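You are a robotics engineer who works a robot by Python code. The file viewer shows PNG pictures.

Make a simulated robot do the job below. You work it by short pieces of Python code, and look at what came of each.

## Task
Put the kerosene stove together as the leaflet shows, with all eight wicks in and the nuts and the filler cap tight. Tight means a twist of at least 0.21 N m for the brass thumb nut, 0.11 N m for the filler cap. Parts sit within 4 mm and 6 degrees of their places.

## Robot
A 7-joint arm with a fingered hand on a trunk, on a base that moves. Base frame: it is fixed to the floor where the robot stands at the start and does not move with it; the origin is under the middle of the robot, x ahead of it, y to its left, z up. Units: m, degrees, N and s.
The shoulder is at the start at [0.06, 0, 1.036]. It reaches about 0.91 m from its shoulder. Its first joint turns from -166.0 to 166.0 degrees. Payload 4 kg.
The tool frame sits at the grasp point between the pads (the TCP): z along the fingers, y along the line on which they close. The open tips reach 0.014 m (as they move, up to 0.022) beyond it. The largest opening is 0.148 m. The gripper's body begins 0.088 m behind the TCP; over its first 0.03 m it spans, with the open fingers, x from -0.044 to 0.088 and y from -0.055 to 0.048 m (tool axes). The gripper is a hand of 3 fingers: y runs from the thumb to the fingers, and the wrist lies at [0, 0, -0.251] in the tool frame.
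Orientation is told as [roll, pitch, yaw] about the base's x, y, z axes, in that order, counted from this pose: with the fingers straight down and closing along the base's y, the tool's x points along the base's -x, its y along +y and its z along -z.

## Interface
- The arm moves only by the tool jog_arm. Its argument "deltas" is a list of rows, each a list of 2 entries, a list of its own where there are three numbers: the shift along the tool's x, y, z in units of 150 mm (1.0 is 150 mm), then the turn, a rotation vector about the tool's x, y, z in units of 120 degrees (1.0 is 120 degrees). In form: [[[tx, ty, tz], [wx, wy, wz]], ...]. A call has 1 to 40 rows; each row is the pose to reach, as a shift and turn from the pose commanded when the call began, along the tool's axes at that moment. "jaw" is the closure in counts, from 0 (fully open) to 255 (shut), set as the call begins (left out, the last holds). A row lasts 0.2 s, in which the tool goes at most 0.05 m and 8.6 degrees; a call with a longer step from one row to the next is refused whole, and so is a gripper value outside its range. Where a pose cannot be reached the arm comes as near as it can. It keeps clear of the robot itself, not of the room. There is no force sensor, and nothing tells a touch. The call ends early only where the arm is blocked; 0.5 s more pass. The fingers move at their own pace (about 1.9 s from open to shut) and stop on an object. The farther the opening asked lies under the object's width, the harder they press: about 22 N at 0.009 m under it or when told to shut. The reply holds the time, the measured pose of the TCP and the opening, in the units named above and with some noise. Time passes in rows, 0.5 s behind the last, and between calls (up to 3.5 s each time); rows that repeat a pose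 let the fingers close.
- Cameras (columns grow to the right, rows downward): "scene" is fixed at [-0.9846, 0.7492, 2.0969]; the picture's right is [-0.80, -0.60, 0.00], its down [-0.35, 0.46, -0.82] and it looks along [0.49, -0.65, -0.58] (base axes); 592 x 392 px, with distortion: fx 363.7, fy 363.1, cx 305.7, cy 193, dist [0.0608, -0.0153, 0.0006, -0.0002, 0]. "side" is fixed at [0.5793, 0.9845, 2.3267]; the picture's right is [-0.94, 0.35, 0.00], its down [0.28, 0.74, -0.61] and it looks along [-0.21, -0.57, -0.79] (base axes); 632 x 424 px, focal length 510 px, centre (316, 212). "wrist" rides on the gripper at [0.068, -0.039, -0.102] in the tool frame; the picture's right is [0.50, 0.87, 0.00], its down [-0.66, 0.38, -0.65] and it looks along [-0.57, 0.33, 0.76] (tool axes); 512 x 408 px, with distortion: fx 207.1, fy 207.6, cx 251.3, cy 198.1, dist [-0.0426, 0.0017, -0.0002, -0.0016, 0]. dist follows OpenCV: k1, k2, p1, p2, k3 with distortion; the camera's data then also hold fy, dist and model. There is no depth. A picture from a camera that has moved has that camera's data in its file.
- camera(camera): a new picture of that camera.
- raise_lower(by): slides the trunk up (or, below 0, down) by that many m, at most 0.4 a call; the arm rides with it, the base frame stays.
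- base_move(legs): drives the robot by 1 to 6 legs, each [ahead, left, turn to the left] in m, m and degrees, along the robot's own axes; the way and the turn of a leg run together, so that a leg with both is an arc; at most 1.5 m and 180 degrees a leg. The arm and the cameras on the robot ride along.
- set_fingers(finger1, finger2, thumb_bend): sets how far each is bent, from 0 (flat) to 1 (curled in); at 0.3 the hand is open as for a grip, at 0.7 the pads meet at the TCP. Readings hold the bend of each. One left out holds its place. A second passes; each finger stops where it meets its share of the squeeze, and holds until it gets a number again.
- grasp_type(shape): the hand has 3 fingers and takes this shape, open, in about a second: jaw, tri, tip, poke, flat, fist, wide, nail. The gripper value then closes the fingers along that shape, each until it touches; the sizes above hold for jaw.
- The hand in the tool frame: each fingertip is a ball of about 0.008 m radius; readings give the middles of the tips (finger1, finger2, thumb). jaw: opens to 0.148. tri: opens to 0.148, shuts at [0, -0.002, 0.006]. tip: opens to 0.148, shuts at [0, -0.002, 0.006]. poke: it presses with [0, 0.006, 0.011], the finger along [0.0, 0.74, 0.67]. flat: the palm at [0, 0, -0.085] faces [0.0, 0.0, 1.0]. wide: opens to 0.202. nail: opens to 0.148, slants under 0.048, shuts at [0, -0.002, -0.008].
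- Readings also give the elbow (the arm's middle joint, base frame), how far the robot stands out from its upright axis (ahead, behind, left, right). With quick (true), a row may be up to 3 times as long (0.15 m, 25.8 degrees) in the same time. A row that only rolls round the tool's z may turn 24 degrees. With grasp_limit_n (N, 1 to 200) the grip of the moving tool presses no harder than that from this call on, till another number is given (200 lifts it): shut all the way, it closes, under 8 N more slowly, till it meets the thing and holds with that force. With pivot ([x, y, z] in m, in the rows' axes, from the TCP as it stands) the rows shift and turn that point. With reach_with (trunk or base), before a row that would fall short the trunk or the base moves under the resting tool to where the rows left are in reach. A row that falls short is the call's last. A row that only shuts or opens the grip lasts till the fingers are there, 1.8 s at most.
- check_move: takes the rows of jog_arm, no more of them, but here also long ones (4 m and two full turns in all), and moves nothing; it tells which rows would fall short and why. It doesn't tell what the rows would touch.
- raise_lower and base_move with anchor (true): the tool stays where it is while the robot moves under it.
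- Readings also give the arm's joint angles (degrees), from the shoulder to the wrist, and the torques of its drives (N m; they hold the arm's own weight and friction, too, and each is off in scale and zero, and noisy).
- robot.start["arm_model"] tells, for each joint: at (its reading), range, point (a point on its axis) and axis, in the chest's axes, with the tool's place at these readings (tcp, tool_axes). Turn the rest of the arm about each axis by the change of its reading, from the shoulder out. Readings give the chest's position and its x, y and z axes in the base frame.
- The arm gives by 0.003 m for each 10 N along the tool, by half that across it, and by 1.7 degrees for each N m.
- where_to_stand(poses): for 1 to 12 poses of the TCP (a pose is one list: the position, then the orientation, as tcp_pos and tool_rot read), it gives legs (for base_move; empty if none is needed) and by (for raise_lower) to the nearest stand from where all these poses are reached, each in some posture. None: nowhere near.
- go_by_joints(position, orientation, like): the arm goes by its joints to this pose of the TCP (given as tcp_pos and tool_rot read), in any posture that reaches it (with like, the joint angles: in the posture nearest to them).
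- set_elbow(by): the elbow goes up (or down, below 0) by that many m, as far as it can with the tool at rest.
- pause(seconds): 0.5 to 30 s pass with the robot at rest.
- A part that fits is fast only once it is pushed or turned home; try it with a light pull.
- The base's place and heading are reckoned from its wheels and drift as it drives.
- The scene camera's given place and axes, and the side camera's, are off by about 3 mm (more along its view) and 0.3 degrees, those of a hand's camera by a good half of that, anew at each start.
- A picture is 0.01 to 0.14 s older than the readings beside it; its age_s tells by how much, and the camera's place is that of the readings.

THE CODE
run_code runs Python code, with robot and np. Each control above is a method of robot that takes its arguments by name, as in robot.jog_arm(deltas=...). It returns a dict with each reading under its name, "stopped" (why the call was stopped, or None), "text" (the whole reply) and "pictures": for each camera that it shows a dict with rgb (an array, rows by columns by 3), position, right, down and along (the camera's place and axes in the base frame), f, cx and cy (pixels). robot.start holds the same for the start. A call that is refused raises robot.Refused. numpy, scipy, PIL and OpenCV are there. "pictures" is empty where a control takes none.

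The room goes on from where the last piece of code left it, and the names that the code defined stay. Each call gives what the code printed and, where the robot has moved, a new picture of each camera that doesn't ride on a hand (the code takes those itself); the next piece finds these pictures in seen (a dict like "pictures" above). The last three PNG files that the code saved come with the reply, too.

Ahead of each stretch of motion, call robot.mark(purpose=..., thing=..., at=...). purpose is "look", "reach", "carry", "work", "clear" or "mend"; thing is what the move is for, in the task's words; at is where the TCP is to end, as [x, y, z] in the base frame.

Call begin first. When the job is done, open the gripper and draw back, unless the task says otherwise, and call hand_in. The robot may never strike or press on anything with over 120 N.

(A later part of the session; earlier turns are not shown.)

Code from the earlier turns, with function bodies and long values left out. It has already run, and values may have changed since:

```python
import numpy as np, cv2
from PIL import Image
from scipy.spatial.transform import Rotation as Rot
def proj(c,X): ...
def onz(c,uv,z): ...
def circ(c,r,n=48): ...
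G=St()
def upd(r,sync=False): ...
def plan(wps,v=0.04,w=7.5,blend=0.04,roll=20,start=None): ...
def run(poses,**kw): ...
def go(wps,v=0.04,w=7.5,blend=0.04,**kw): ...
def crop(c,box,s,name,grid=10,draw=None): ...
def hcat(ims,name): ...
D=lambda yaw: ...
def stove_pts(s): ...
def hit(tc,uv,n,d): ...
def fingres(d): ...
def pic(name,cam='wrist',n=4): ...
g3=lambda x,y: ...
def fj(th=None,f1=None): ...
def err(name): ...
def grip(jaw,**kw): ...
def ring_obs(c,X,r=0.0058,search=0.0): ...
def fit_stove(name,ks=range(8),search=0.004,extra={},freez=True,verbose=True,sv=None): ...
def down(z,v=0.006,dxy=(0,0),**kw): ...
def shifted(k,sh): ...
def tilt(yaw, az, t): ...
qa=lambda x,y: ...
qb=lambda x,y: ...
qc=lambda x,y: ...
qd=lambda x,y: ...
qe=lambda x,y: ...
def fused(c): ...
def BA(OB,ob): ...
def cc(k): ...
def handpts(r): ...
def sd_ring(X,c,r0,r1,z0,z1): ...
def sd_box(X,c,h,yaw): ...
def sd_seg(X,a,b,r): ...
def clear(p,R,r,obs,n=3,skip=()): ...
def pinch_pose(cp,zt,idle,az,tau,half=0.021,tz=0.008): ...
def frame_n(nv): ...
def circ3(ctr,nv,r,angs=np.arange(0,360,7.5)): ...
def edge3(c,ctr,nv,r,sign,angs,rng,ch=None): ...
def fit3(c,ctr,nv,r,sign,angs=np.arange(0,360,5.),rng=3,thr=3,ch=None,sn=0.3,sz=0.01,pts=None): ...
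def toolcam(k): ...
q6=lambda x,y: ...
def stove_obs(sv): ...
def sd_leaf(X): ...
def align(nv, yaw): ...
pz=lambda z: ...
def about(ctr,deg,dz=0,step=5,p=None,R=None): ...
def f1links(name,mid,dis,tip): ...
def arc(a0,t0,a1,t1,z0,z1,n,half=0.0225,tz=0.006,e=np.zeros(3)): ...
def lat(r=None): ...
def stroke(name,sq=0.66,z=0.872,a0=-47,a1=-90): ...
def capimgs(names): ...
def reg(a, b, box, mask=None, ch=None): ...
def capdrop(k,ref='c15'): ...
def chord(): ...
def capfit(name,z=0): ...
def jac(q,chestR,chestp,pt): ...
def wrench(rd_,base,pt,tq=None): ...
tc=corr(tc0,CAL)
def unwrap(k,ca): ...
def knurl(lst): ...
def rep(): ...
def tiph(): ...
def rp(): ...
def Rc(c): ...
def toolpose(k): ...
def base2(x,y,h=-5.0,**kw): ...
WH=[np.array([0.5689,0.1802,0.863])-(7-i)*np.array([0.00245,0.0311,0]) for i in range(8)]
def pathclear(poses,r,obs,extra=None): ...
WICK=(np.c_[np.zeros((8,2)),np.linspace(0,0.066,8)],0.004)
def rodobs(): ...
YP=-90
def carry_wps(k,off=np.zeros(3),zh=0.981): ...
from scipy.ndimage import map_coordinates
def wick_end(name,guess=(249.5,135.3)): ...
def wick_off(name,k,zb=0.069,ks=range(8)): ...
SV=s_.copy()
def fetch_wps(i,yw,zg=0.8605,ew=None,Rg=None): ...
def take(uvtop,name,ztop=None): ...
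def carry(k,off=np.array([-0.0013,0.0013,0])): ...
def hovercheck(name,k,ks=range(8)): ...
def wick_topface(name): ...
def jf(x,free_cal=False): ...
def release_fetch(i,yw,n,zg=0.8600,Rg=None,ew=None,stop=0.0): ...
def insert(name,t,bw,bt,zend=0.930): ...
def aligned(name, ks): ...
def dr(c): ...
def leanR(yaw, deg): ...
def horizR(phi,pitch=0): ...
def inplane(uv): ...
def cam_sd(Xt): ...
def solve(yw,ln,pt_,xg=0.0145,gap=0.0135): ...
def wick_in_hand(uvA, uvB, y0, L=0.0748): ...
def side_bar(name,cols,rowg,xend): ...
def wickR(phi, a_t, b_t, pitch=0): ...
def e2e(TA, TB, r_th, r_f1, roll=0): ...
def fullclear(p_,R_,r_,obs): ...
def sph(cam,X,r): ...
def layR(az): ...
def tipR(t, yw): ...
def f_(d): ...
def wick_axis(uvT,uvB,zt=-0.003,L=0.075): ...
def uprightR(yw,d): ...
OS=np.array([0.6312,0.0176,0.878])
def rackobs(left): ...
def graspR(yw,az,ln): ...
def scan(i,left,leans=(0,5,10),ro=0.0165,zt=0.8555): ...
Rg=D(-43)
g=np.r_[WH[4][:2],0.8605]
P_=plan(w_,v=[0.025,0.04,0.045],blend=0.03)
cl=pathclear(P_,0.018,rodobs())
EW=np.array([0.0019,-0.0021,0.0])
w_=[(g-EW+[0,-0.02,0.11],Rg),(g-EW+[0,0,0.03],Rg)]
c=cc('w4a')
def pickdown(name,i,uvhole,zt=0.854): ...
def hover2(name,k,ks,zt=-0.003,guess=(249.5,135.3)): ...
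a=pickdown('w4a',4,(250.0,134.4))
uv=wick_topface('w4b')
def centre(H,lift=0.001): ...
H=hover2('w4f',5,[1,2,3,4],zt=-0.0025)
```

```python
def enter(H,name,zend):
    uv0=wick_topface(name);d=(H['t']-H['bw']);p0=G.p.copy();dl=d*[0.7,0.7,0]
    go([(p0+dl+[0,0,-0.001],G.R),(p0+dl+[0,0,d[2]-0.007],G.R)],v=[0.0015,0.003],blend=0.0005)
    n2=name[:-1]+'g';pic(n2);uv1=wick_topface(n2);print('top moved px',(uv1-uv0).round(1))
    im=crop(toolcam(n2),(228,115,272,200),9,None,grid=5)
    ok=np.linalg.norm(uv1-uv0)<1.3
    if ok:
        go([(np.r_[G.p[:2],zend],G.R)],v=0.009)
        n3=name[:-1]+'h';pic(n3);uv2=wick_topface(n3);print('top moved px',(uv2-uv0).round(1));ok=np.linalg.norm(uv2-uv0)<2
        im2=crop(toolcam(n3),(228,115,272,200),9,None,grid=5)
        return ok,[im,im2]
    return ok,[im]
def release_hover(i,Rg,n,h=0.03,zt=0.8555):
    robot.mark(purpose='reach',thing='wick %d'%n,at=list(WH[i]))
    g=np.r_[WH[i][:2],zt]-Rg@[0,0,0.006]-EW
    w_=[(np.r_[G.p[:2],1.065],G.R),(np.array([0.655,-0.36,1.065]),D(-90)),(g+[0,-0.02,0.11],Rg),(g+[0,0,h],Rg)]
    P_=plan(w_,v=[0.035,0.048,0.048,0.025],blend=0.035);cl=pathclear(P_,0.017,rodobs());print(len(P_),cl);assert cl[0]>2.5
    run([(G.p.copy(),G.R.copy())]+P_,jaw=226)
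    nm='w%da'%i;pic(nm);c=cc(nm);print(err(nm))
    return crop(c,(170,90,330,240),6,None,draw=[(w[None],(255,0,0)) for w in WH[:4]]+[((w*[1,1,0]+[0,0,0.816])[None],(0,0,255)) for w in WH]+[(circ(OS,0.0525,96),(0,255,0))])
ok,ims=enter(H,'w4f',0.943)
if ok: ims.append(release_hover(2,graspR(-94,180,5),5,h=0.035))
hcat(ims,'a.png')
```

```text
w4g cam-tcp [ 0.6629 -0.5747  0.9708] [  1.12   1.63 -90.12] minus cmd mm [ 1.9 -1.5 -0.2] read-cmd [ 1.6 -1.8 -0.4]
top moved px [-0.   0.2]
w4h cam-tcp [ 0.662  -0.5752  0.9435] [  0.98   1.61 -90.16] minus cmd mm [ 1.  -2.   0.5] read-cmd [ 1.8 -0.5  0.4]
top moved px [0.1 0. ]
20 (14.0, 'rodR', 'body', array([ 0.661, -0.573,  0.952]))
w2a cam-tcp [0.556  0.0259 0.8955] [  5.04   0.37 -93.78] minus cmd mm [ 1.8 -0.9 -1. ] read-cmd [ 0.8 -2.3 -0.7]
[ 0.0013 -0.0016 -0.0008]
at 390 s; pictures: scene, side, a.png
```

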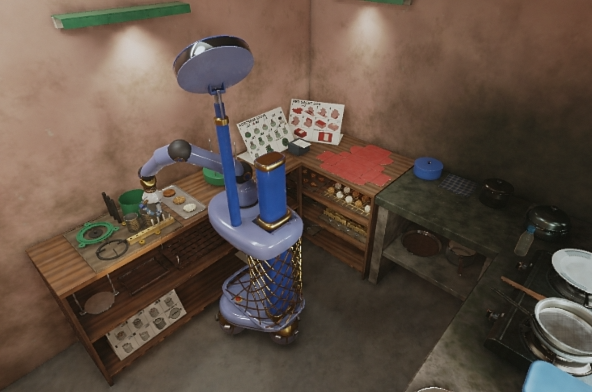

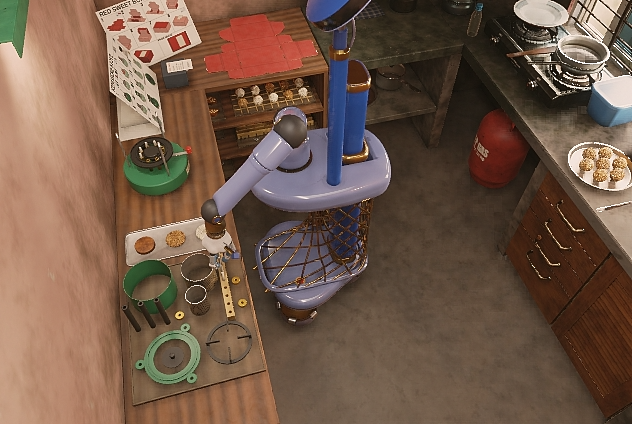

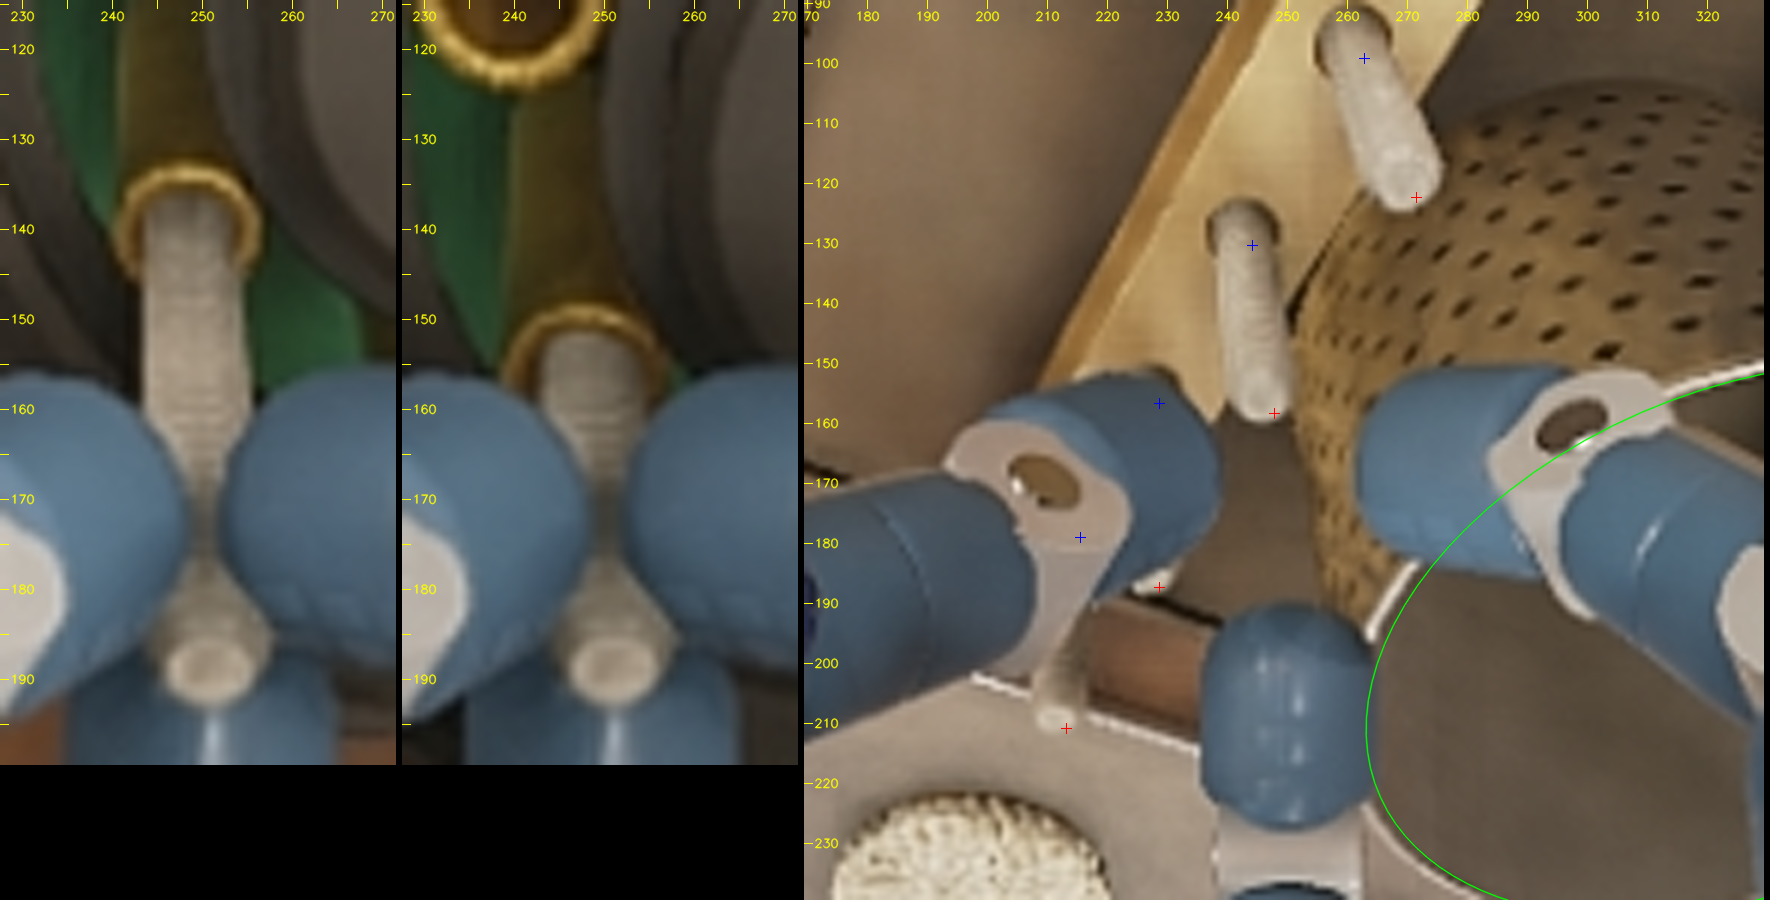

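```python
tq0=np.array(G.last['joint torques'])
a=pickdown('w2a',2,(242.6,128.0),zt=0.855)
print(G.last['fingertips'],wrench(G.last,tq0,G.p).round(1))
b=crop(cc('w2b'),(150,90,380,300),4,None,draw=[(circ(OS,0.0525,96),(0,255,0))]);hcat([a,b],'a.png')
```

```text
wick [0.5543 0.0262 0.816 ] model [0.5566 0.0247 0.863 ]
move mm [ -1.8   0.9 -34.7]
w2b cam-tcp [0.5549 0.0276 0.8626] [  5.08   0.56 -93.83] minus cmd mm [ 2.4 -0.1  0.8] read-cmd [ 2.9 -1.2  0.2]
[249.92 188.04]
[[0.0157, 0.009, 0.0064], [-0.0138, 0.0095, 0.0049], [-0.0001, -0.0165, 0.0064]] [-0.1 -0.5 -0.2  0.   0.  -0. ]
at 391 s; pictures: scene, side, a.png
```

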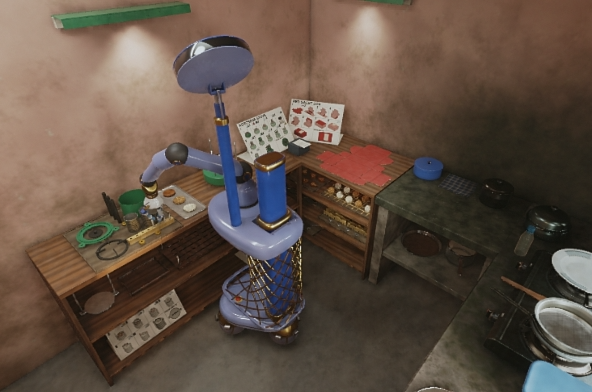

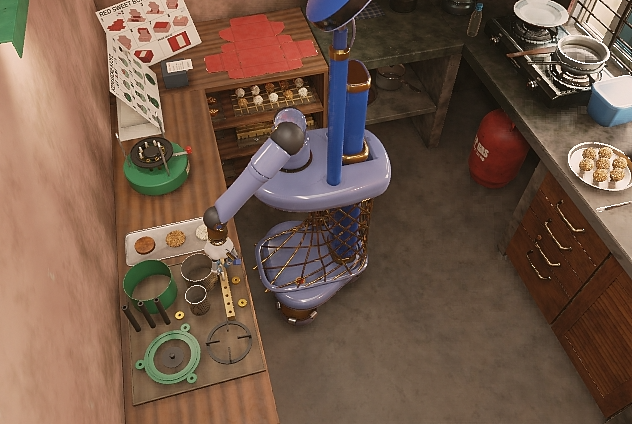

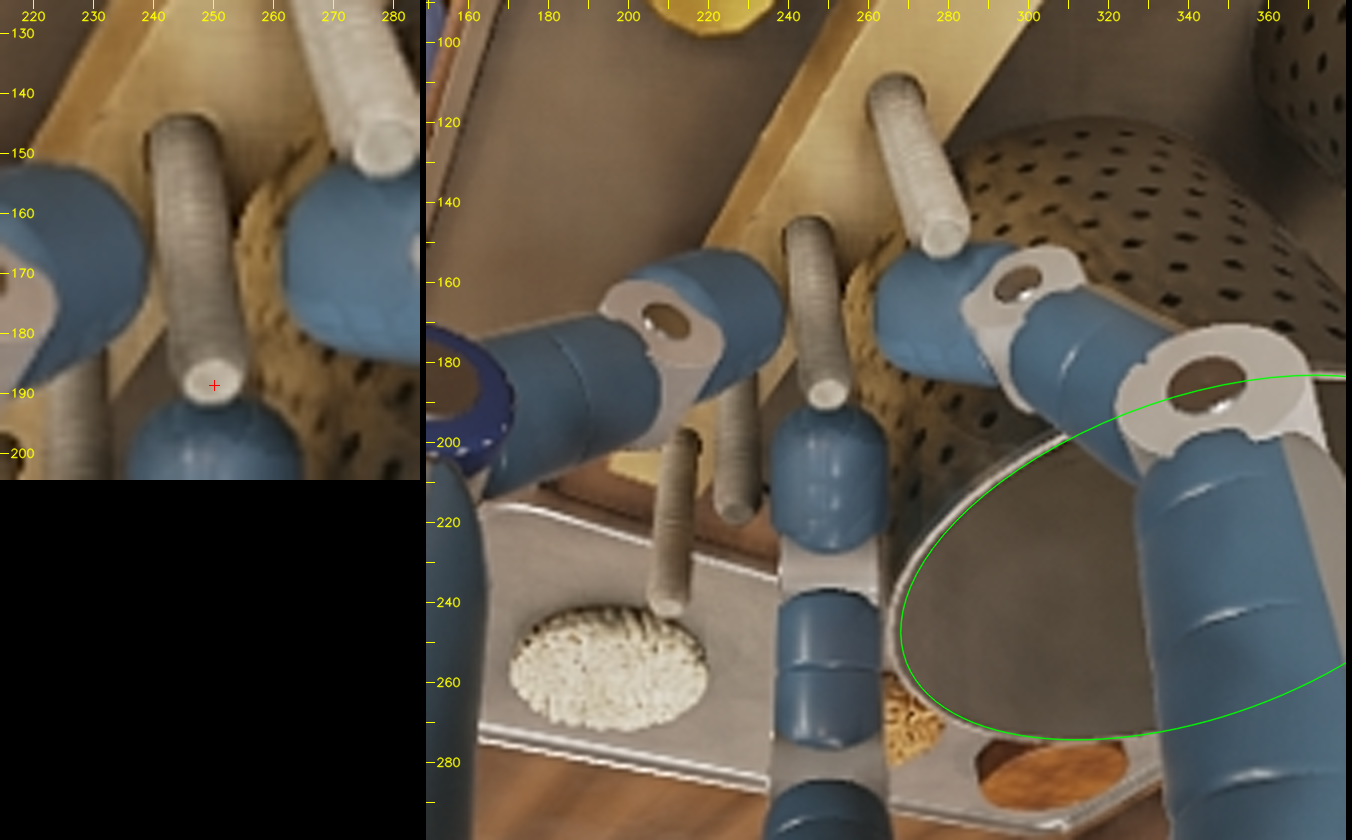

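```python
def carry(k,Rf=None,off=np.array([-0.0015,0.0017,0]),zh=0.984,bt=np.array([0,0,0.072])):
    Rf=D(YP) if Rf is None else Rf
    robot.mark(purpose='carry',thing='wick',at=list(stove_pts(SV)['t%d'%k]+[0,0,0.03]))
    p0=G.p.copy();R0=G.R.copy()
    t=stove_pts(SV)['t%d'%k]+off-(Rf@bt)*[1,1,0]
    via=np.array([0.705,-0.44,1.062]) if k not in (3,4) else np.array([0.588,-0.46,1.062])
    Rm_=Rot.from_matrix([R0,Rf]).mean([0.7,0.3]).as_matrix()
    w_=[(p0+[0,0,0.035],R0),(np.r_[p0[:2],0.985],R0),(np.array([p0[0]+0.02,p0[1]-0.12,1.035]),Rm_),(via,Rf),(np.array([t[0],t[1],1.047]),Rf),(np.array([t[0],t[1],zh]),Rf)]
    P_=plan(w_,v=[0.014,0.035,0.048,0.048,0.04,0.022],blend=0.035)
    cl=pathclear(P_,0.011,rodobs(),WICK);print(len(P_),cl)
    assert cl[0]>3
    run(P_)
q=G.p+[0,0,-0.0015];run([(q,G.R),(q,G.R)],jaw=255);print(G.last['fingertips']);pic('w2c')
b=crop(toolcam('w2c'),(215,125,285,205),6,None)
zt2=toolpose('w2c')[0][2]-0.863;print('zt',zt2)
carry(4,Rf=graspR(-90,180,5),bt=np.array([0,-0.0055,0.072]))
pic('w2e');hcat([b,crop(toolcam('w2e'),(225,115,275,200),9,None,grid=5),crop(toolcam('w2e'),(150,20,380,220),3.8,None,grid=20)],'a.png')
```

```text
[[0.0088, 0.006, 0.0078], [-0.0104, 0.0068, 0.0066], [-0.0006, -0.0089, 0.0071]]
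w2c cam-tcp [0.5547 0.0271 0.8604] [  5.1    0.54 -93.71] minus cmd mm [ 2.3 -0.7  0.1] read-cmd [ 3.2  0.4 -0.3]
zt -0.0027776250465036956
22 (29.4, 'rodR', 'f2-p', array([ 0.64 , -0.548,  0.984]))
w2e cam-tcp [ 0.6405 -0.5486  0.9842] [  5.17   0.07 -89.94] minus cmd mm [ 0.8 -0.4  0.2] read-cmd [ 2.4 -0.2 -1.2]
at 397 s; pictures: scene, side, a.png
```

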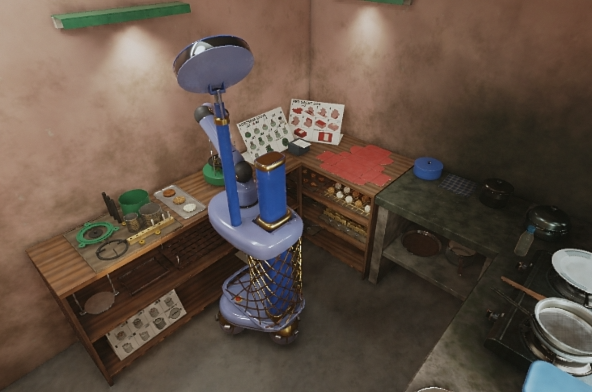

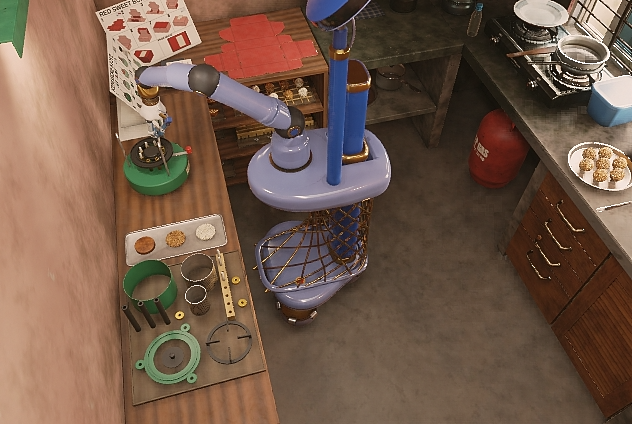

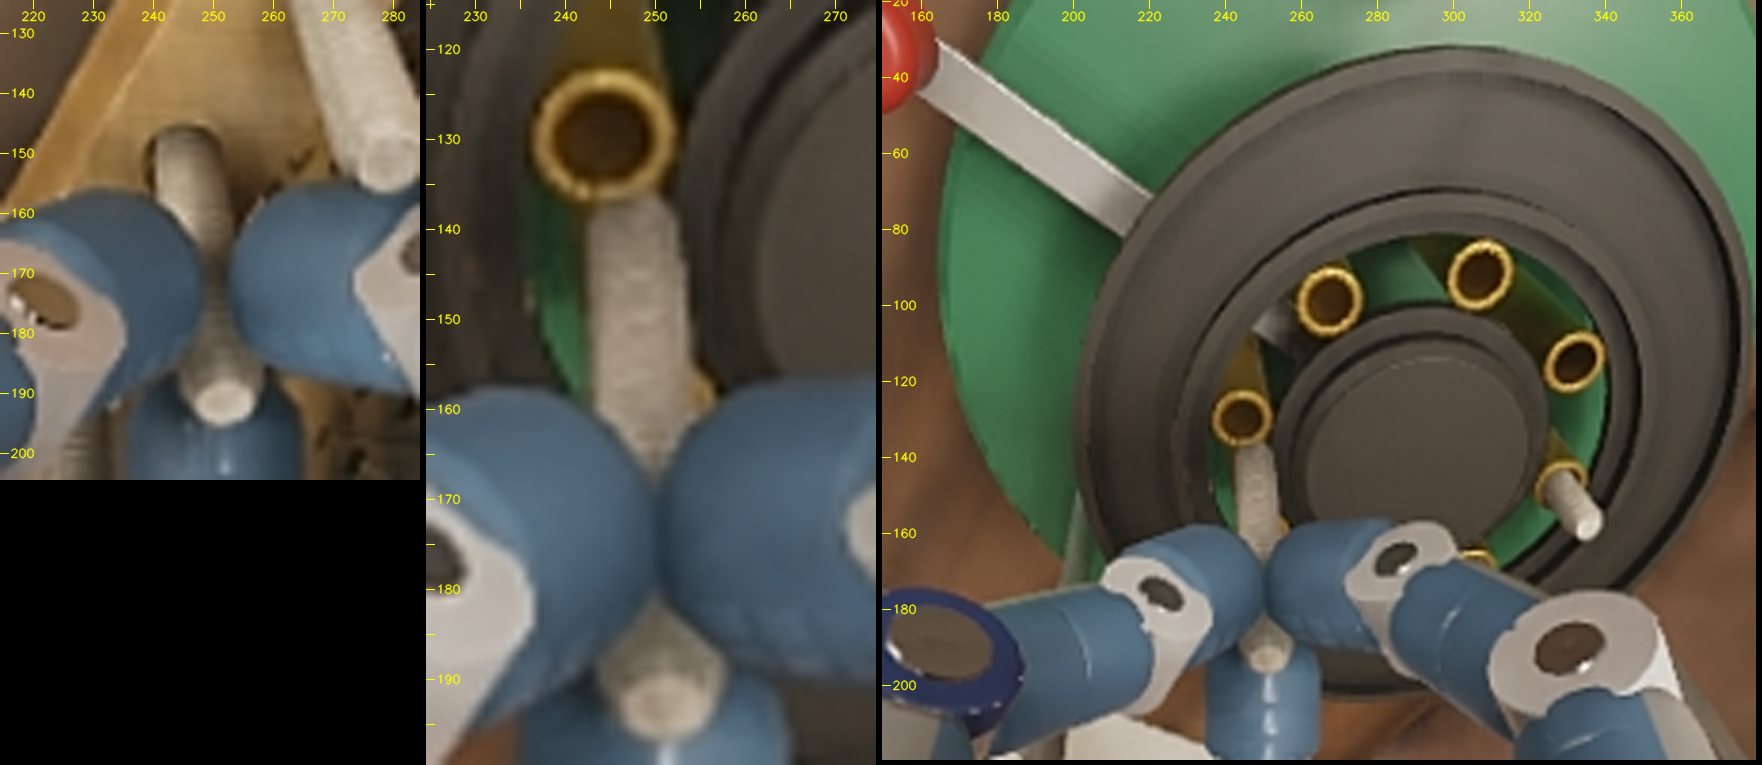

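```python
H=hover2('w2e',4,[1,2,3],zt=-0.0035,guess=(247.3,136.3));a=H['im']
centre(H,lift=-0.002)
H=hover2('w2f',4,[1,2,3],zt=-0.0035,guess=(247.3,136.3));hcat([a,H['im']],'a.png')
```

```text
w2e cam-tcp [ 0.6405 -0.5486  0.9842] [  5.17   0.07 -89.94] minus cmd mm [ 0.8 -0.4  0.2] read-cmd [ 2.4 -0.2 -1.2]
w2e shift [ 0.41  1.18 -0.27] yaw 0.07
px [251.5 193.1] [247.7 137.4] tube-end [-3.8  1.8 -7.7] top-end [-3.1 -0.2 74.9]
tilt 2.3 move [-0.9  2.  -1.9]
w2f cam-tcp [ 0.6407 -0.5473  0.9824] [  2.84  -0.05 -89.99] minus cmd mm [ 2.  -1.1  0.3] read-cmd [ 2.7 -0.4 -0.1]
w2f shift [ 0.42  0.79 -0.  ] yaw 0.03
px [251.5 193. ] [247.6 138.8] tube-end [-1.3  1.2 -6. ] top-end [-0.6  1.2 75. ]
at 398 s; pictures: scene, side, a.png
```

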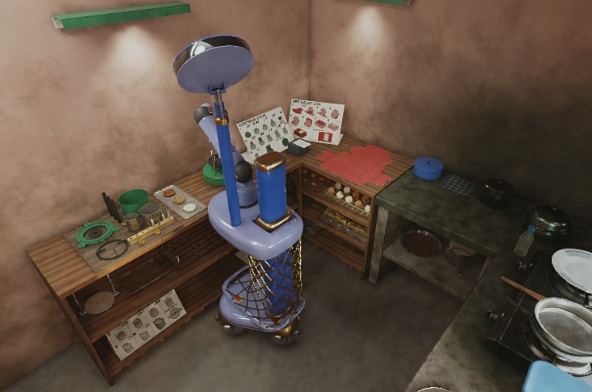

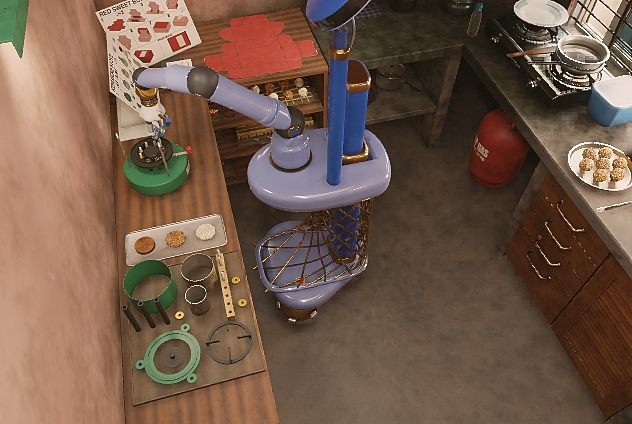

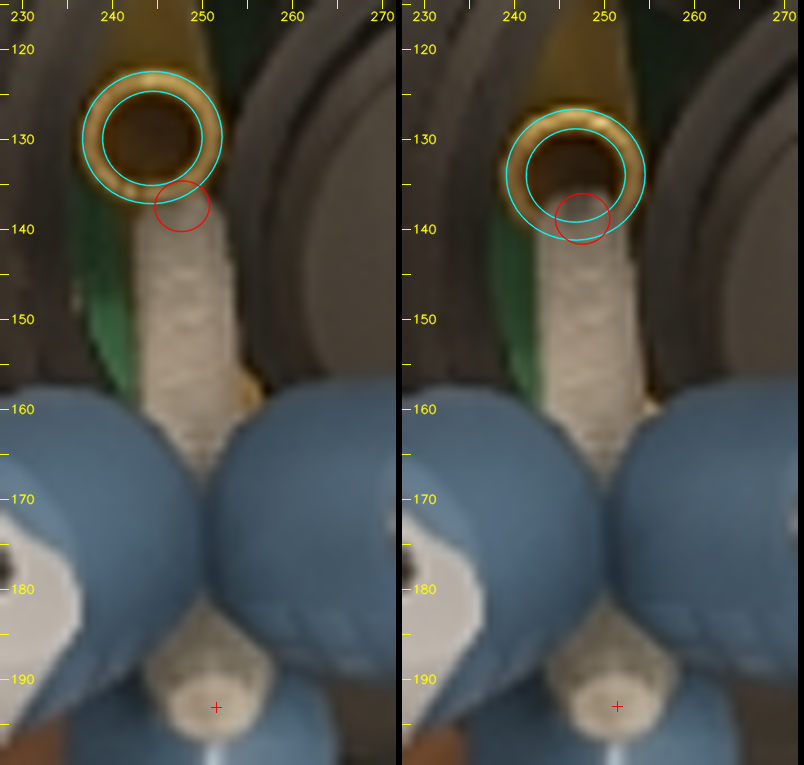

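```python
def approach(H,name,k,ks,zt,guess):
    d=H['t']-H['bw'];q=G.p+d*[1,1,0]
    go([(q+[0,0,-0.0005],G.R),(q+[0,0,min(0,d[2]+0.0028)],G.R)],v=0.002,blend=0.0005)
    return hover2(name,k,ks,zt=zt,guess=guess)
H=approach(H,'w2f',4,[1,2,3],-0.0035,(247.3,136.3));ims=[H['im']]
if np.linalg.norm((H['t']-H['bw'])[:2])<0.0012:
    ok,i2=enter(H,'w2f',0.938);ims+=i2
    if ok: ims.append(release_hover(3,D(-118),6,h=0.03)[:765,100:860])
hcat(ims,'a.png')
```

```text
w2f cam-tcp [ 0.6391 -0.5465  0.9787] [  2.89  -0.03 -89.88] minus cmd mm [ 1.6 -1.6 -0.2] read-cmd [ 1.5 -0.7 -0.3]
w2f shift [ 0.23  0.5  -0.36] yaw 0.05
px [251.5 194.5] [247.3 138.4] tube-end [ 0.9 -0.2 -2.8] top-end [ 0.4 -0.1 75. ]
w2g cam-tcp [ 0.6404 -0.5457  0.9673] [  2.91   0.08 -89.98] minus cmd mm [ 2.3 -0.6 -1.8] read-cmd [ 2.  -0.4 -0.3]
top moved px [ 0.2 -0.2]
w2h cam-tcp [ 0.6403 -0.546   0.9369] [  2.97  -0.   -89.98] minus cmd mm [ 2.2 -0.9 -1.1] read-cmd [ 2.1 -2.  -0.1]
top moved px [ 0.3 -1.2]
21 (24.4, 'rodL', 'th-d', array([ 0.647, -0.453,  1.065]))
w3a cam-tcp [0.5585 0.0571 0.893 ] [  -0.06    0.24 -117.92] minus cmd mm [ 1.3 -0.8  1.5] read-cmd [2.  0.9 1.4]
[0.0017 0.0001 0.0014]
at 407 s; pictures: scene, side, a.png
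```

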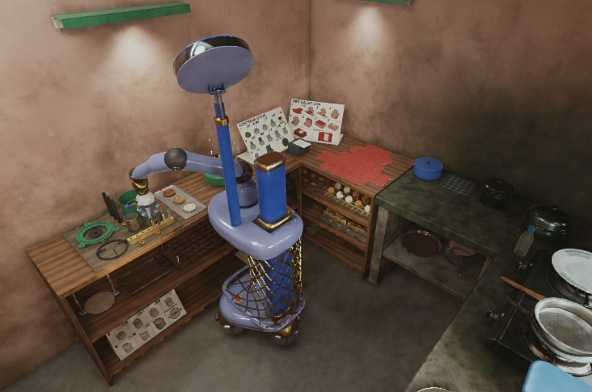

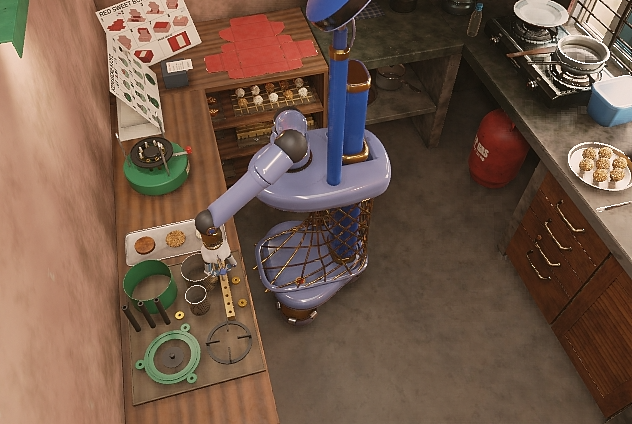

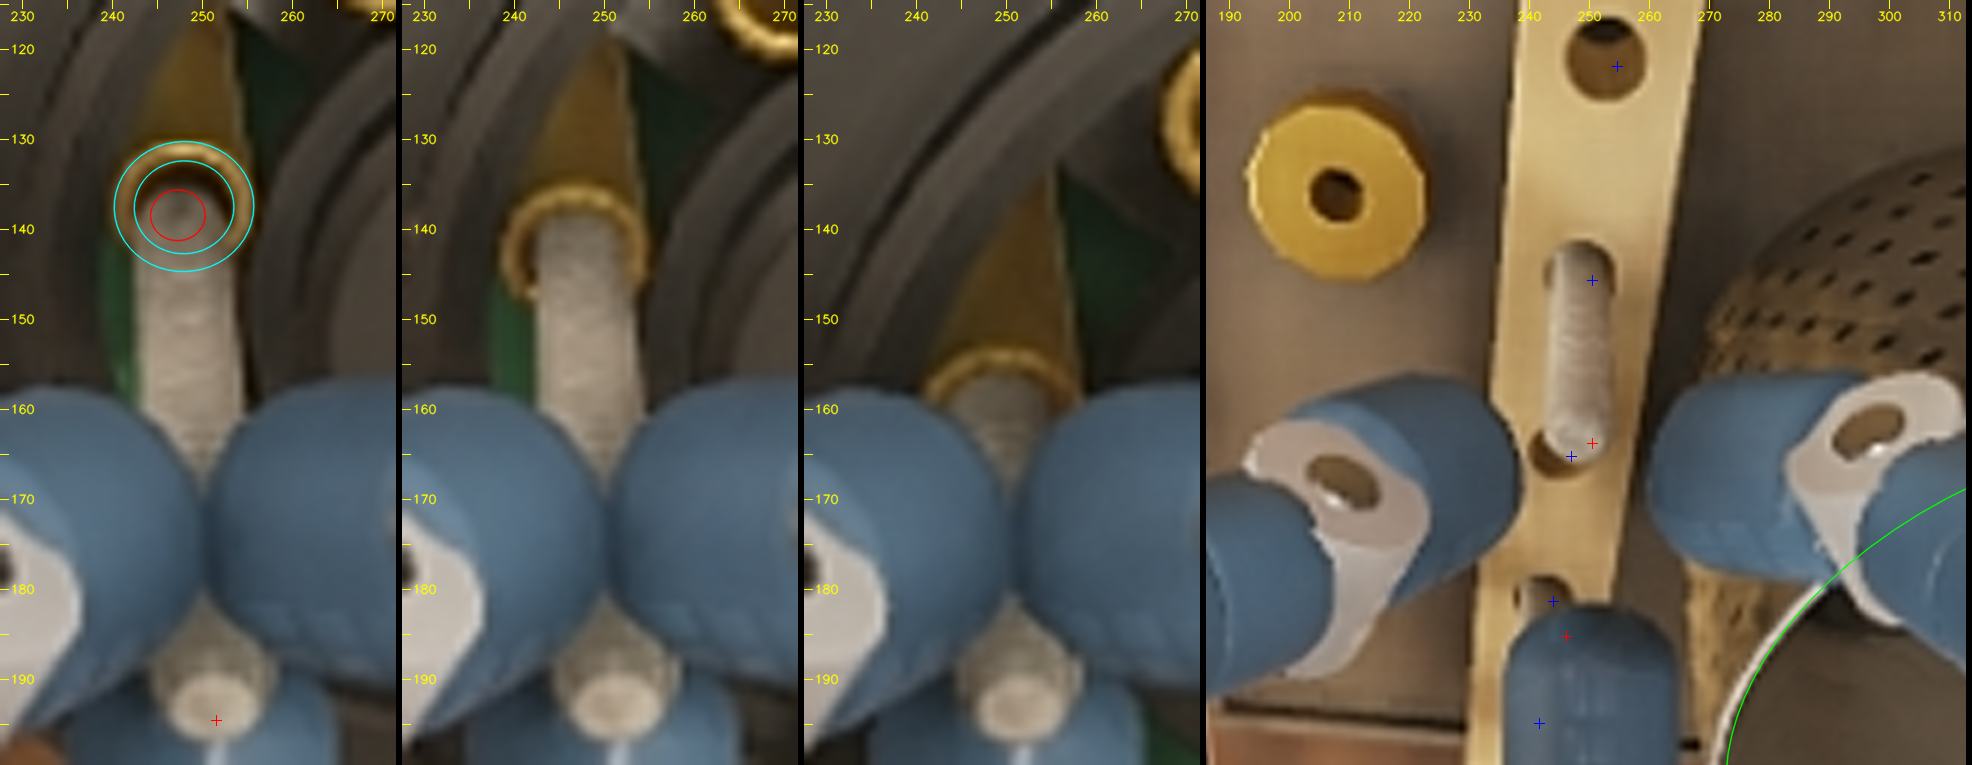

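```python
def pick_and_hover(i,uvhole,k,ks,zt=0.854):
    a=pickdown('w%da'%i,i,uvhole,zt=zt);uv=wick_topface('w%db'%i)
    if not(abs(uv[0]-250.3)<3.5 and abs(uv[1]-188.5)<5):
        Image.fromarray(a).save('a.png');return None,None
    grip(255);pic('w%dc'%i);z_=toolpose('w%dc'%i)[0][2]-0.8635;print('zt',z_)
    b=crop(toolcam('w%dc'%i),(215,125,285,205),6,None)
    carry(k)
    H=hover2('w%de'%i,k,ks,zt=z_);hcat([a,b,H['im'],crop(toolcam('w%de'%i),(150,20,380,220),3,None,grid=20)],'a.png');return H,z_
H,zt_=pick_and_hover(3,(248.5,135.3),3,[1,2])
```

```text
wick [0.5572 0.0567 0.816 ] model [0.5591 0.0558 0.863 ]
move mm [ -1.6  -1.2 -32.9]
w3b cam-tcp [0.5575 0.056  0.8581] [   0.07    0.21 -118.06] minus cmd mm [ 1.9 -0.7 -0.5] read-cmd [ 2.7 -0.8  0.1]
[249.4286 188.9592]
w 0.0057 [0.69, 0.69, 0.68] [[0.0081, 0.0048, 0.0059], [-0.0102, 0.0049, 0.0072], [0.0001, -0.0113, 0.006]]
w3c cam-tcp [0.5574 0.0557 0.8579] [   0.06    0.19 -118.03] minus cmd mm [ 1.8 -0.9 -0.7] read-cmd [ 2.7 -1.   0. ]
zt -0.005245365350997067
22 (21.4, 'rodL', 'f1-p', array([ 0.644, -0.515,  0.984]))
w3e cam-tcp [ 0.6457 -0.5162  0.9844] [  0.16  -0.01 -89.9 ] minus cmd mm [ 1.6 -0.7  0.4] read-cmd [1.3 0.5 0.8]
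w3e shift [0.86 0.54 0.19] yaw 0.14
px [248.1 190.9] [249.9 138.9] tube-end [ 0.2  0.6 -9.9] top-end [-1.8  1.1 75. ]
at 414 s; pictures: scene, side, a.png
```

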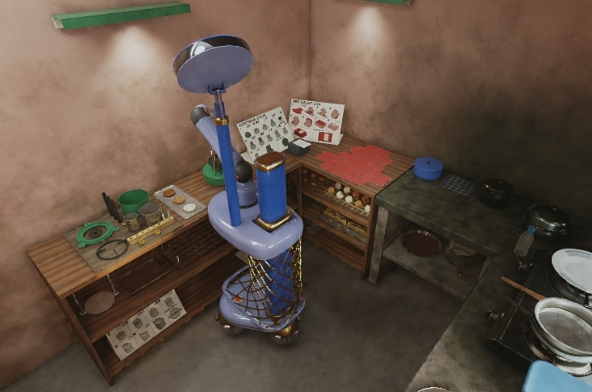

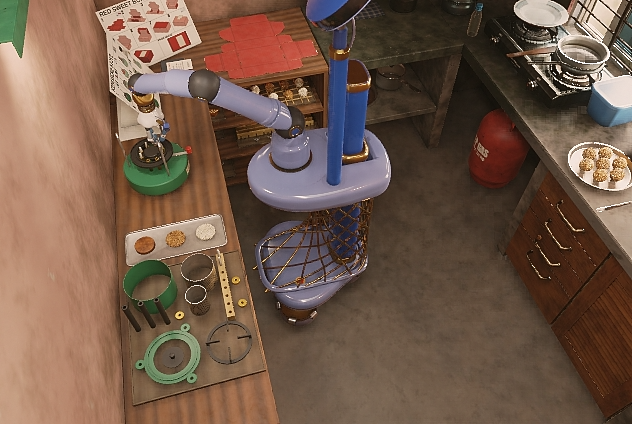

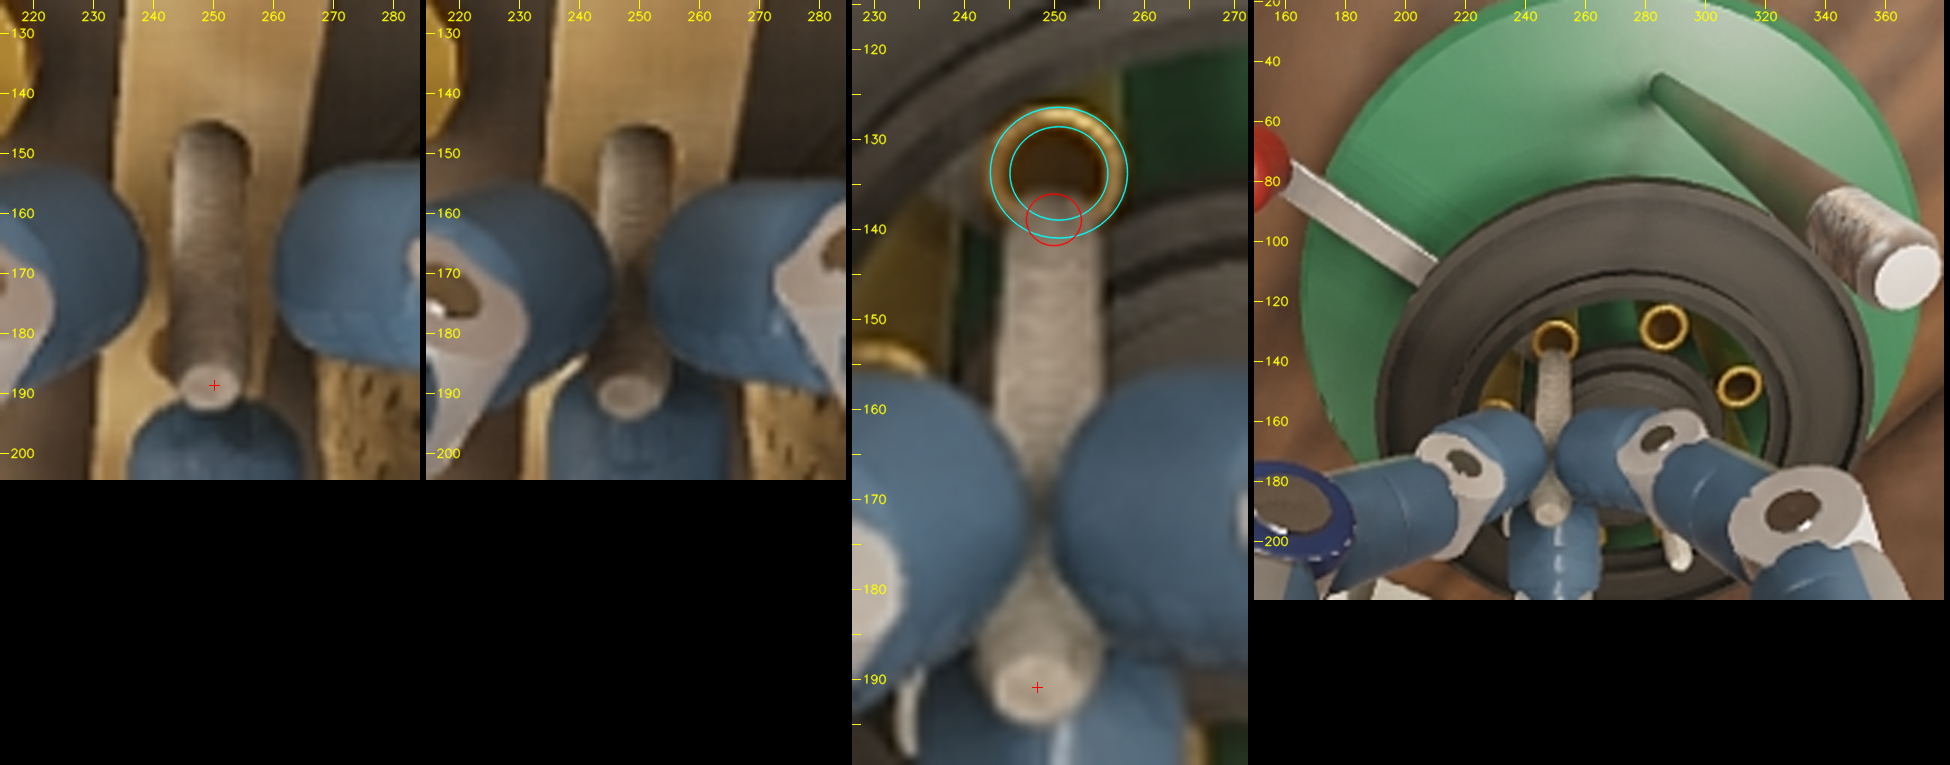

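```python
def place(H,i,k,ks,z_,zend):
    centre(H,lift=min(0,(H['t']-H['bw'])[2]+0.0035))
    H=hover2('w%df'%i,k,ks,zt=z_);ims=[H['im']]
    if np.linalg.norm((H['t']-H['bw'])[:2])>=0.0012:
        H=approach(H,'w%df'%i,k,ks,z_,(249.5,135.3));ims=[H['im']]
    if np.linalg.norm((H['t']-H['bw'])[:2])>=0.0012: return False,ims,H
    ok,i2=enter(H,'w%df'%i,zend);return ok,ims+i2,H
ok,ims,H=place(H,3,3,[1,2],zt_,0.938)
if ok: ims.append(release_hover(1,D(-74),7,h=0.03)[:765,120:840])
hcat(ims,'a.png')
```

```text
tilt 1.6 move [ 1.9 -0.4 -6.4]
w3f cam-tcp [ 0.6479 -0.5168  0.9772] [ -1.15   0.73 -89.94] minus cmd mm [ 1.9 -0.9 -0.5] read-cmd [ 2.6  0.3 -0.9]
w3f shift [0.53 0.56 0.03] yaw 0.03
px [248.3 191. ] [249.7 138.6] tube-end [-0.9  0.2 -2.3] top-end [ 0.4 -0.1 75. ]
w3g cam-tcp [ 0.6456 -0.5168  0.9686] [ -1.2    0.68 -90.  ] minus cmd mm [ 0.2 -1.   0.3] read-cmd [ 1.6 -0.9  0.3]
top moved px [0. 0.]
w3h cam-tcp [ 0.6479 -0.5162  0.9382] [ -1.16   0.74 -90.05] minus cmd mm [ 2.5 -0.4  0.2] read-cmd [ 2.5 -1.3  0.3]
top moved px [0.2 0.2]
19 (22.1, 'rodL', 'f1-p', array([ 0.645, -0.516,  0.947]))
w1a cam-tcp [ 0.5541 -0.0062  0.8912] [  0.14  -0.13 -73.9 ] minus cmd mm [ 1.8 -1.9 -0.3] read-cmd [ 3.1 -0.5 -1.1]
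[ 0.0024 -0.0012 -0.0007]
at 424 s; pictures: scene, side, a.png
```

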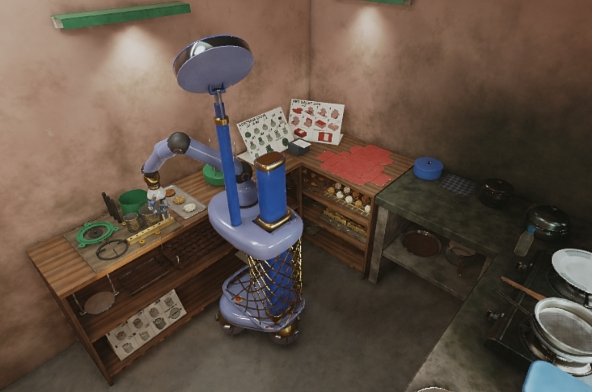

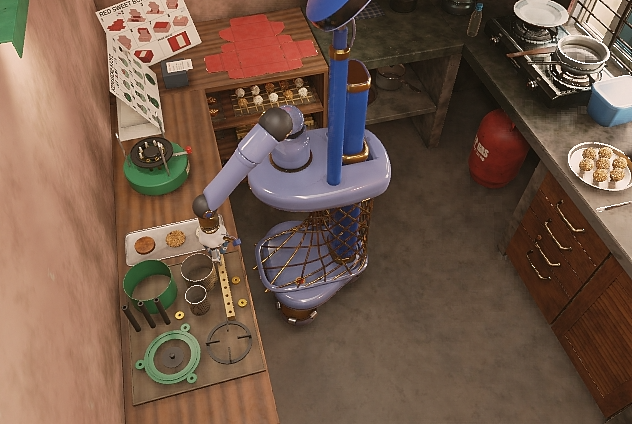

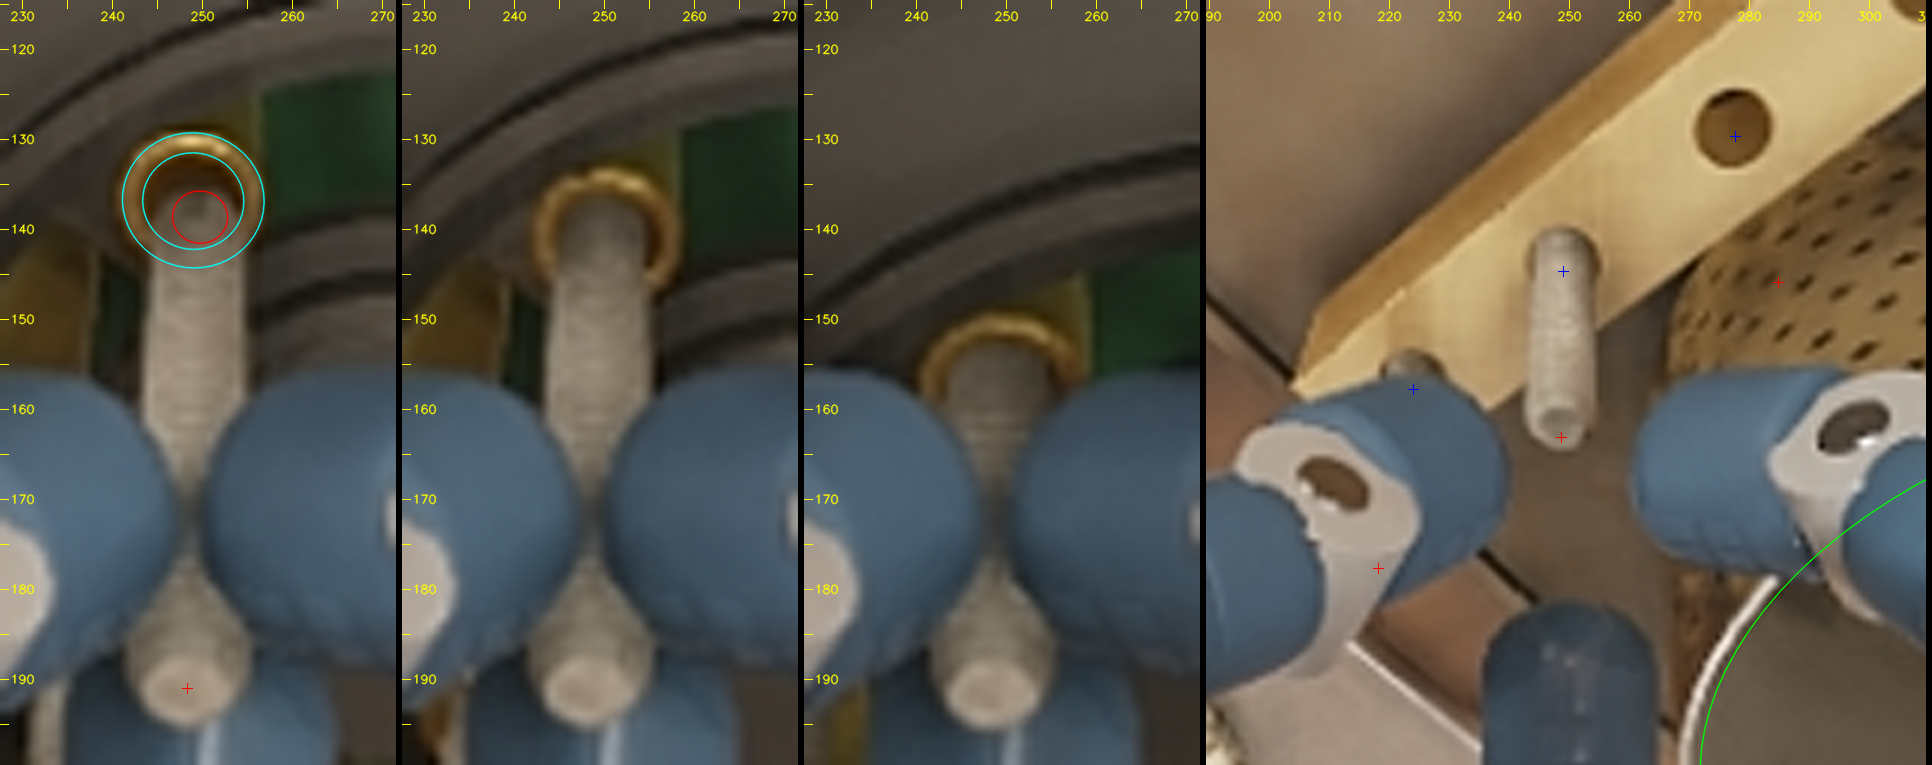

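```python
def ring_arc(c,X,excl,r=0.0058):
    im=c['rgb'].astype(np.float32);Y=np.clip((im[...,0]+im[...,1])/2-im[...,2],0,None)*(im[...,0]>im[...,1]*0.98)+0.25*im[...,0]
    a=np.linspace(0,2*np.pi,48,endpoint=False);u=np.c_[np.cos(a),np.sin(a),0*a];X=np.array(X,float)
    def prof(X,rr):
        uv=proj(c,(X+rr[None,:,None]*u[:,None,:]).reshape(-1,3));return map_coordinates(Y,[uv[:,1],uv[:,0]],order=1).reshape(48,-1)
    def vis(X):
        uv=proj(c,X+r*u);return ~((np.abs(uv[:,0]-excl[0])<6.3)&(uv[:,1]>excl[1]-3.8))
    best=None
    for dx in np.arange(-0.003,0.0031,0.0005):
        for dy in np.arange(-0.003,0.0031,0.0005):
            X2=X+[dx,dy,0];v=prof(X2,np.array([0.0035,r,0.008]))[vis(X2)];sc=np.mean(v[:,1]-0.5*v[:,0]-0.5*v[:,2])
            if best is None or sc>best[0]: best=(sc,X2)
    X=best[1];rr=np.linspace(r*.6,r*1.4,28)
    for it in range(3):
        V=prof(X,rr);W=np.clip(V-(V.max(1)*.6+V.min(1)*.4)[:,None],0,None)+1e-6;rk=(W*rr).sum(1)/W.sum(1);ok=vis(X)&(V.max(1)-np.maximum(V[:,0],V[:,-1])>6)
        A_=np.vstack([np.c_[u[:,:2],np.ones(48)][ok],[0,0,3.]]);sol=np.linalg.lstsq(A_,np.r_[rk[ok],3*0.00595],rcond=None)[0];X=X+[sol[0],sol[1],0]
    return X,ok.mean()
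def aligned_arc(name,k,uvB):
    c=dict(cc(name));t=stove_pts(SV)['t%d'%k];c['position']=c['position']-np.array([0.0005,0.0006,0]);X,q=ring_arc(c,t,uvB);c['position']=c['position']-(X-t);print(name,'arc shift',((X-t)*1e3).round(2),round(q,2));return c
for nm,k in (('w3e',3),('w3f',3),('w2f',4),('w4f',5)):
    c=aligned_arc(nm,k,wick_end(nm)[0]);c2=aligned(nm,[j for j in (1,2,3) if j<k]);t=stove_pts(SV)['t%d'%k];print('   px diff',(proj(c,t[None])-proj(c2,t[None])).round(2))
def hover2(name,k,ks,zt=-0.003,guess=(249.5,135.3)):
    pic(name,n=6);uvB,kk,wd=wick_end(name,guess);uvT=wick_topface(name)
    c=aligned_arc(name,k,uvB);Rm=Rc(c).T@Rc(tc);pm=np.array(c['position'])-Rm@tc['position']
    T_,B_=wick_axis(uvT,uvB,zt);t=stove_pts(SV)['t%d'%k];bw=pm+Rm@B_;tw=pm+Rm@T_
    print('px',uvT.round(1),uvB.round(1),'tube-end',((t-bw)*1e3).round(1),'top-end',((tw-bw)*1e3).round(1))
    im=crop(c,(228,115,272,200),9,None,grid=5,draw=[(circ(t,0.005),(0,255,255)),(circ(t,0.007),(0,255,255)),(circ(bw,0.0027),(255,0,0)),(tw[None],(255,0,0))])
    return dict(t=t,bw=bw,tw=tw,pm=pm,im=im,c=c)
H,zt_=pick_and_hover(1,(249.0,133.5),2,[1],zt=0.8545)
```

```text
w3e arc shift [ 0.03 -0.14  0.  ] 0.56
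w3e shift [0.86 0.54 0.19] yaw 0.14
   px diff [[-0.36 -0.19]]
w3f arc shift [-0.08 -0.02  0.  ] 0.54
w3f shift [0.53 0.56 0.03] yaw 0.03
   px diff [[-0.09 -0.1 ]]
w2f arc shift [-0.53  0.3   0.  ] 0.5
w2f shift [ 0.23  0.5  -0.36] yaw 0.05
   px diff [[-0.01 -0.31]]
w4f arc shift [-0.5   0.13  0.  ] 0.54
w4f shift [-0.1   0.87  1.88] yaw -0.0
   px diff [[-0.02 -0.67]]
wick [ 0.5533 -0.0057  0.816 ] model [ 0.5542 -0.0064  0.863 ]
move mm [ -1.4  -0.2 -30.3]
w1b cam-tcp [ 0.5531 -0.0049  0.8609] [  0.18  -0.23 -73.95] minus cmd mm [ 2.2 -0.3 -0.3] read-cmd [ 2.  -0.1  0.2]
[250.4048 185.9524]
w 0.0048 [0.69, 0.69, 0.69] [[0.0092, 0.0054, 0.0066], [-0.009, 0.0047, 0.0044], [0.0008, -0.009, 0.0063]]
w1c cam-tcp [ 0.5529 -0.0049  0.861 ] [  0.18  -0.22 -73.95] minus cmd mm [ 2.  -0.4 -0.2] read-cmd [ 1.8 -0.3  0.3]
zt -0.0022513265363252044
21 (30.2, 'rodL', 'th-d', array([ 0.679, -0.48 ,  1.045]))
w1e cam-tcp [ 0.6701 -0.4967  0.9841] [  0.17   0.21 -89.8 ] minus cmd mm [ 0.3 -1.8  0.1] read-cmd [ 0.6 -1.4 -0.5]
w1e arc shift [-0.6   0.25  0.  ] 0.15
px [252.5 189.7] [251.3 140.7] tube-end [-2.4  4.2 -6.3] top-end [-1.4  3.  74.9]
at 431 s; pictures: scene, side, a.png
```

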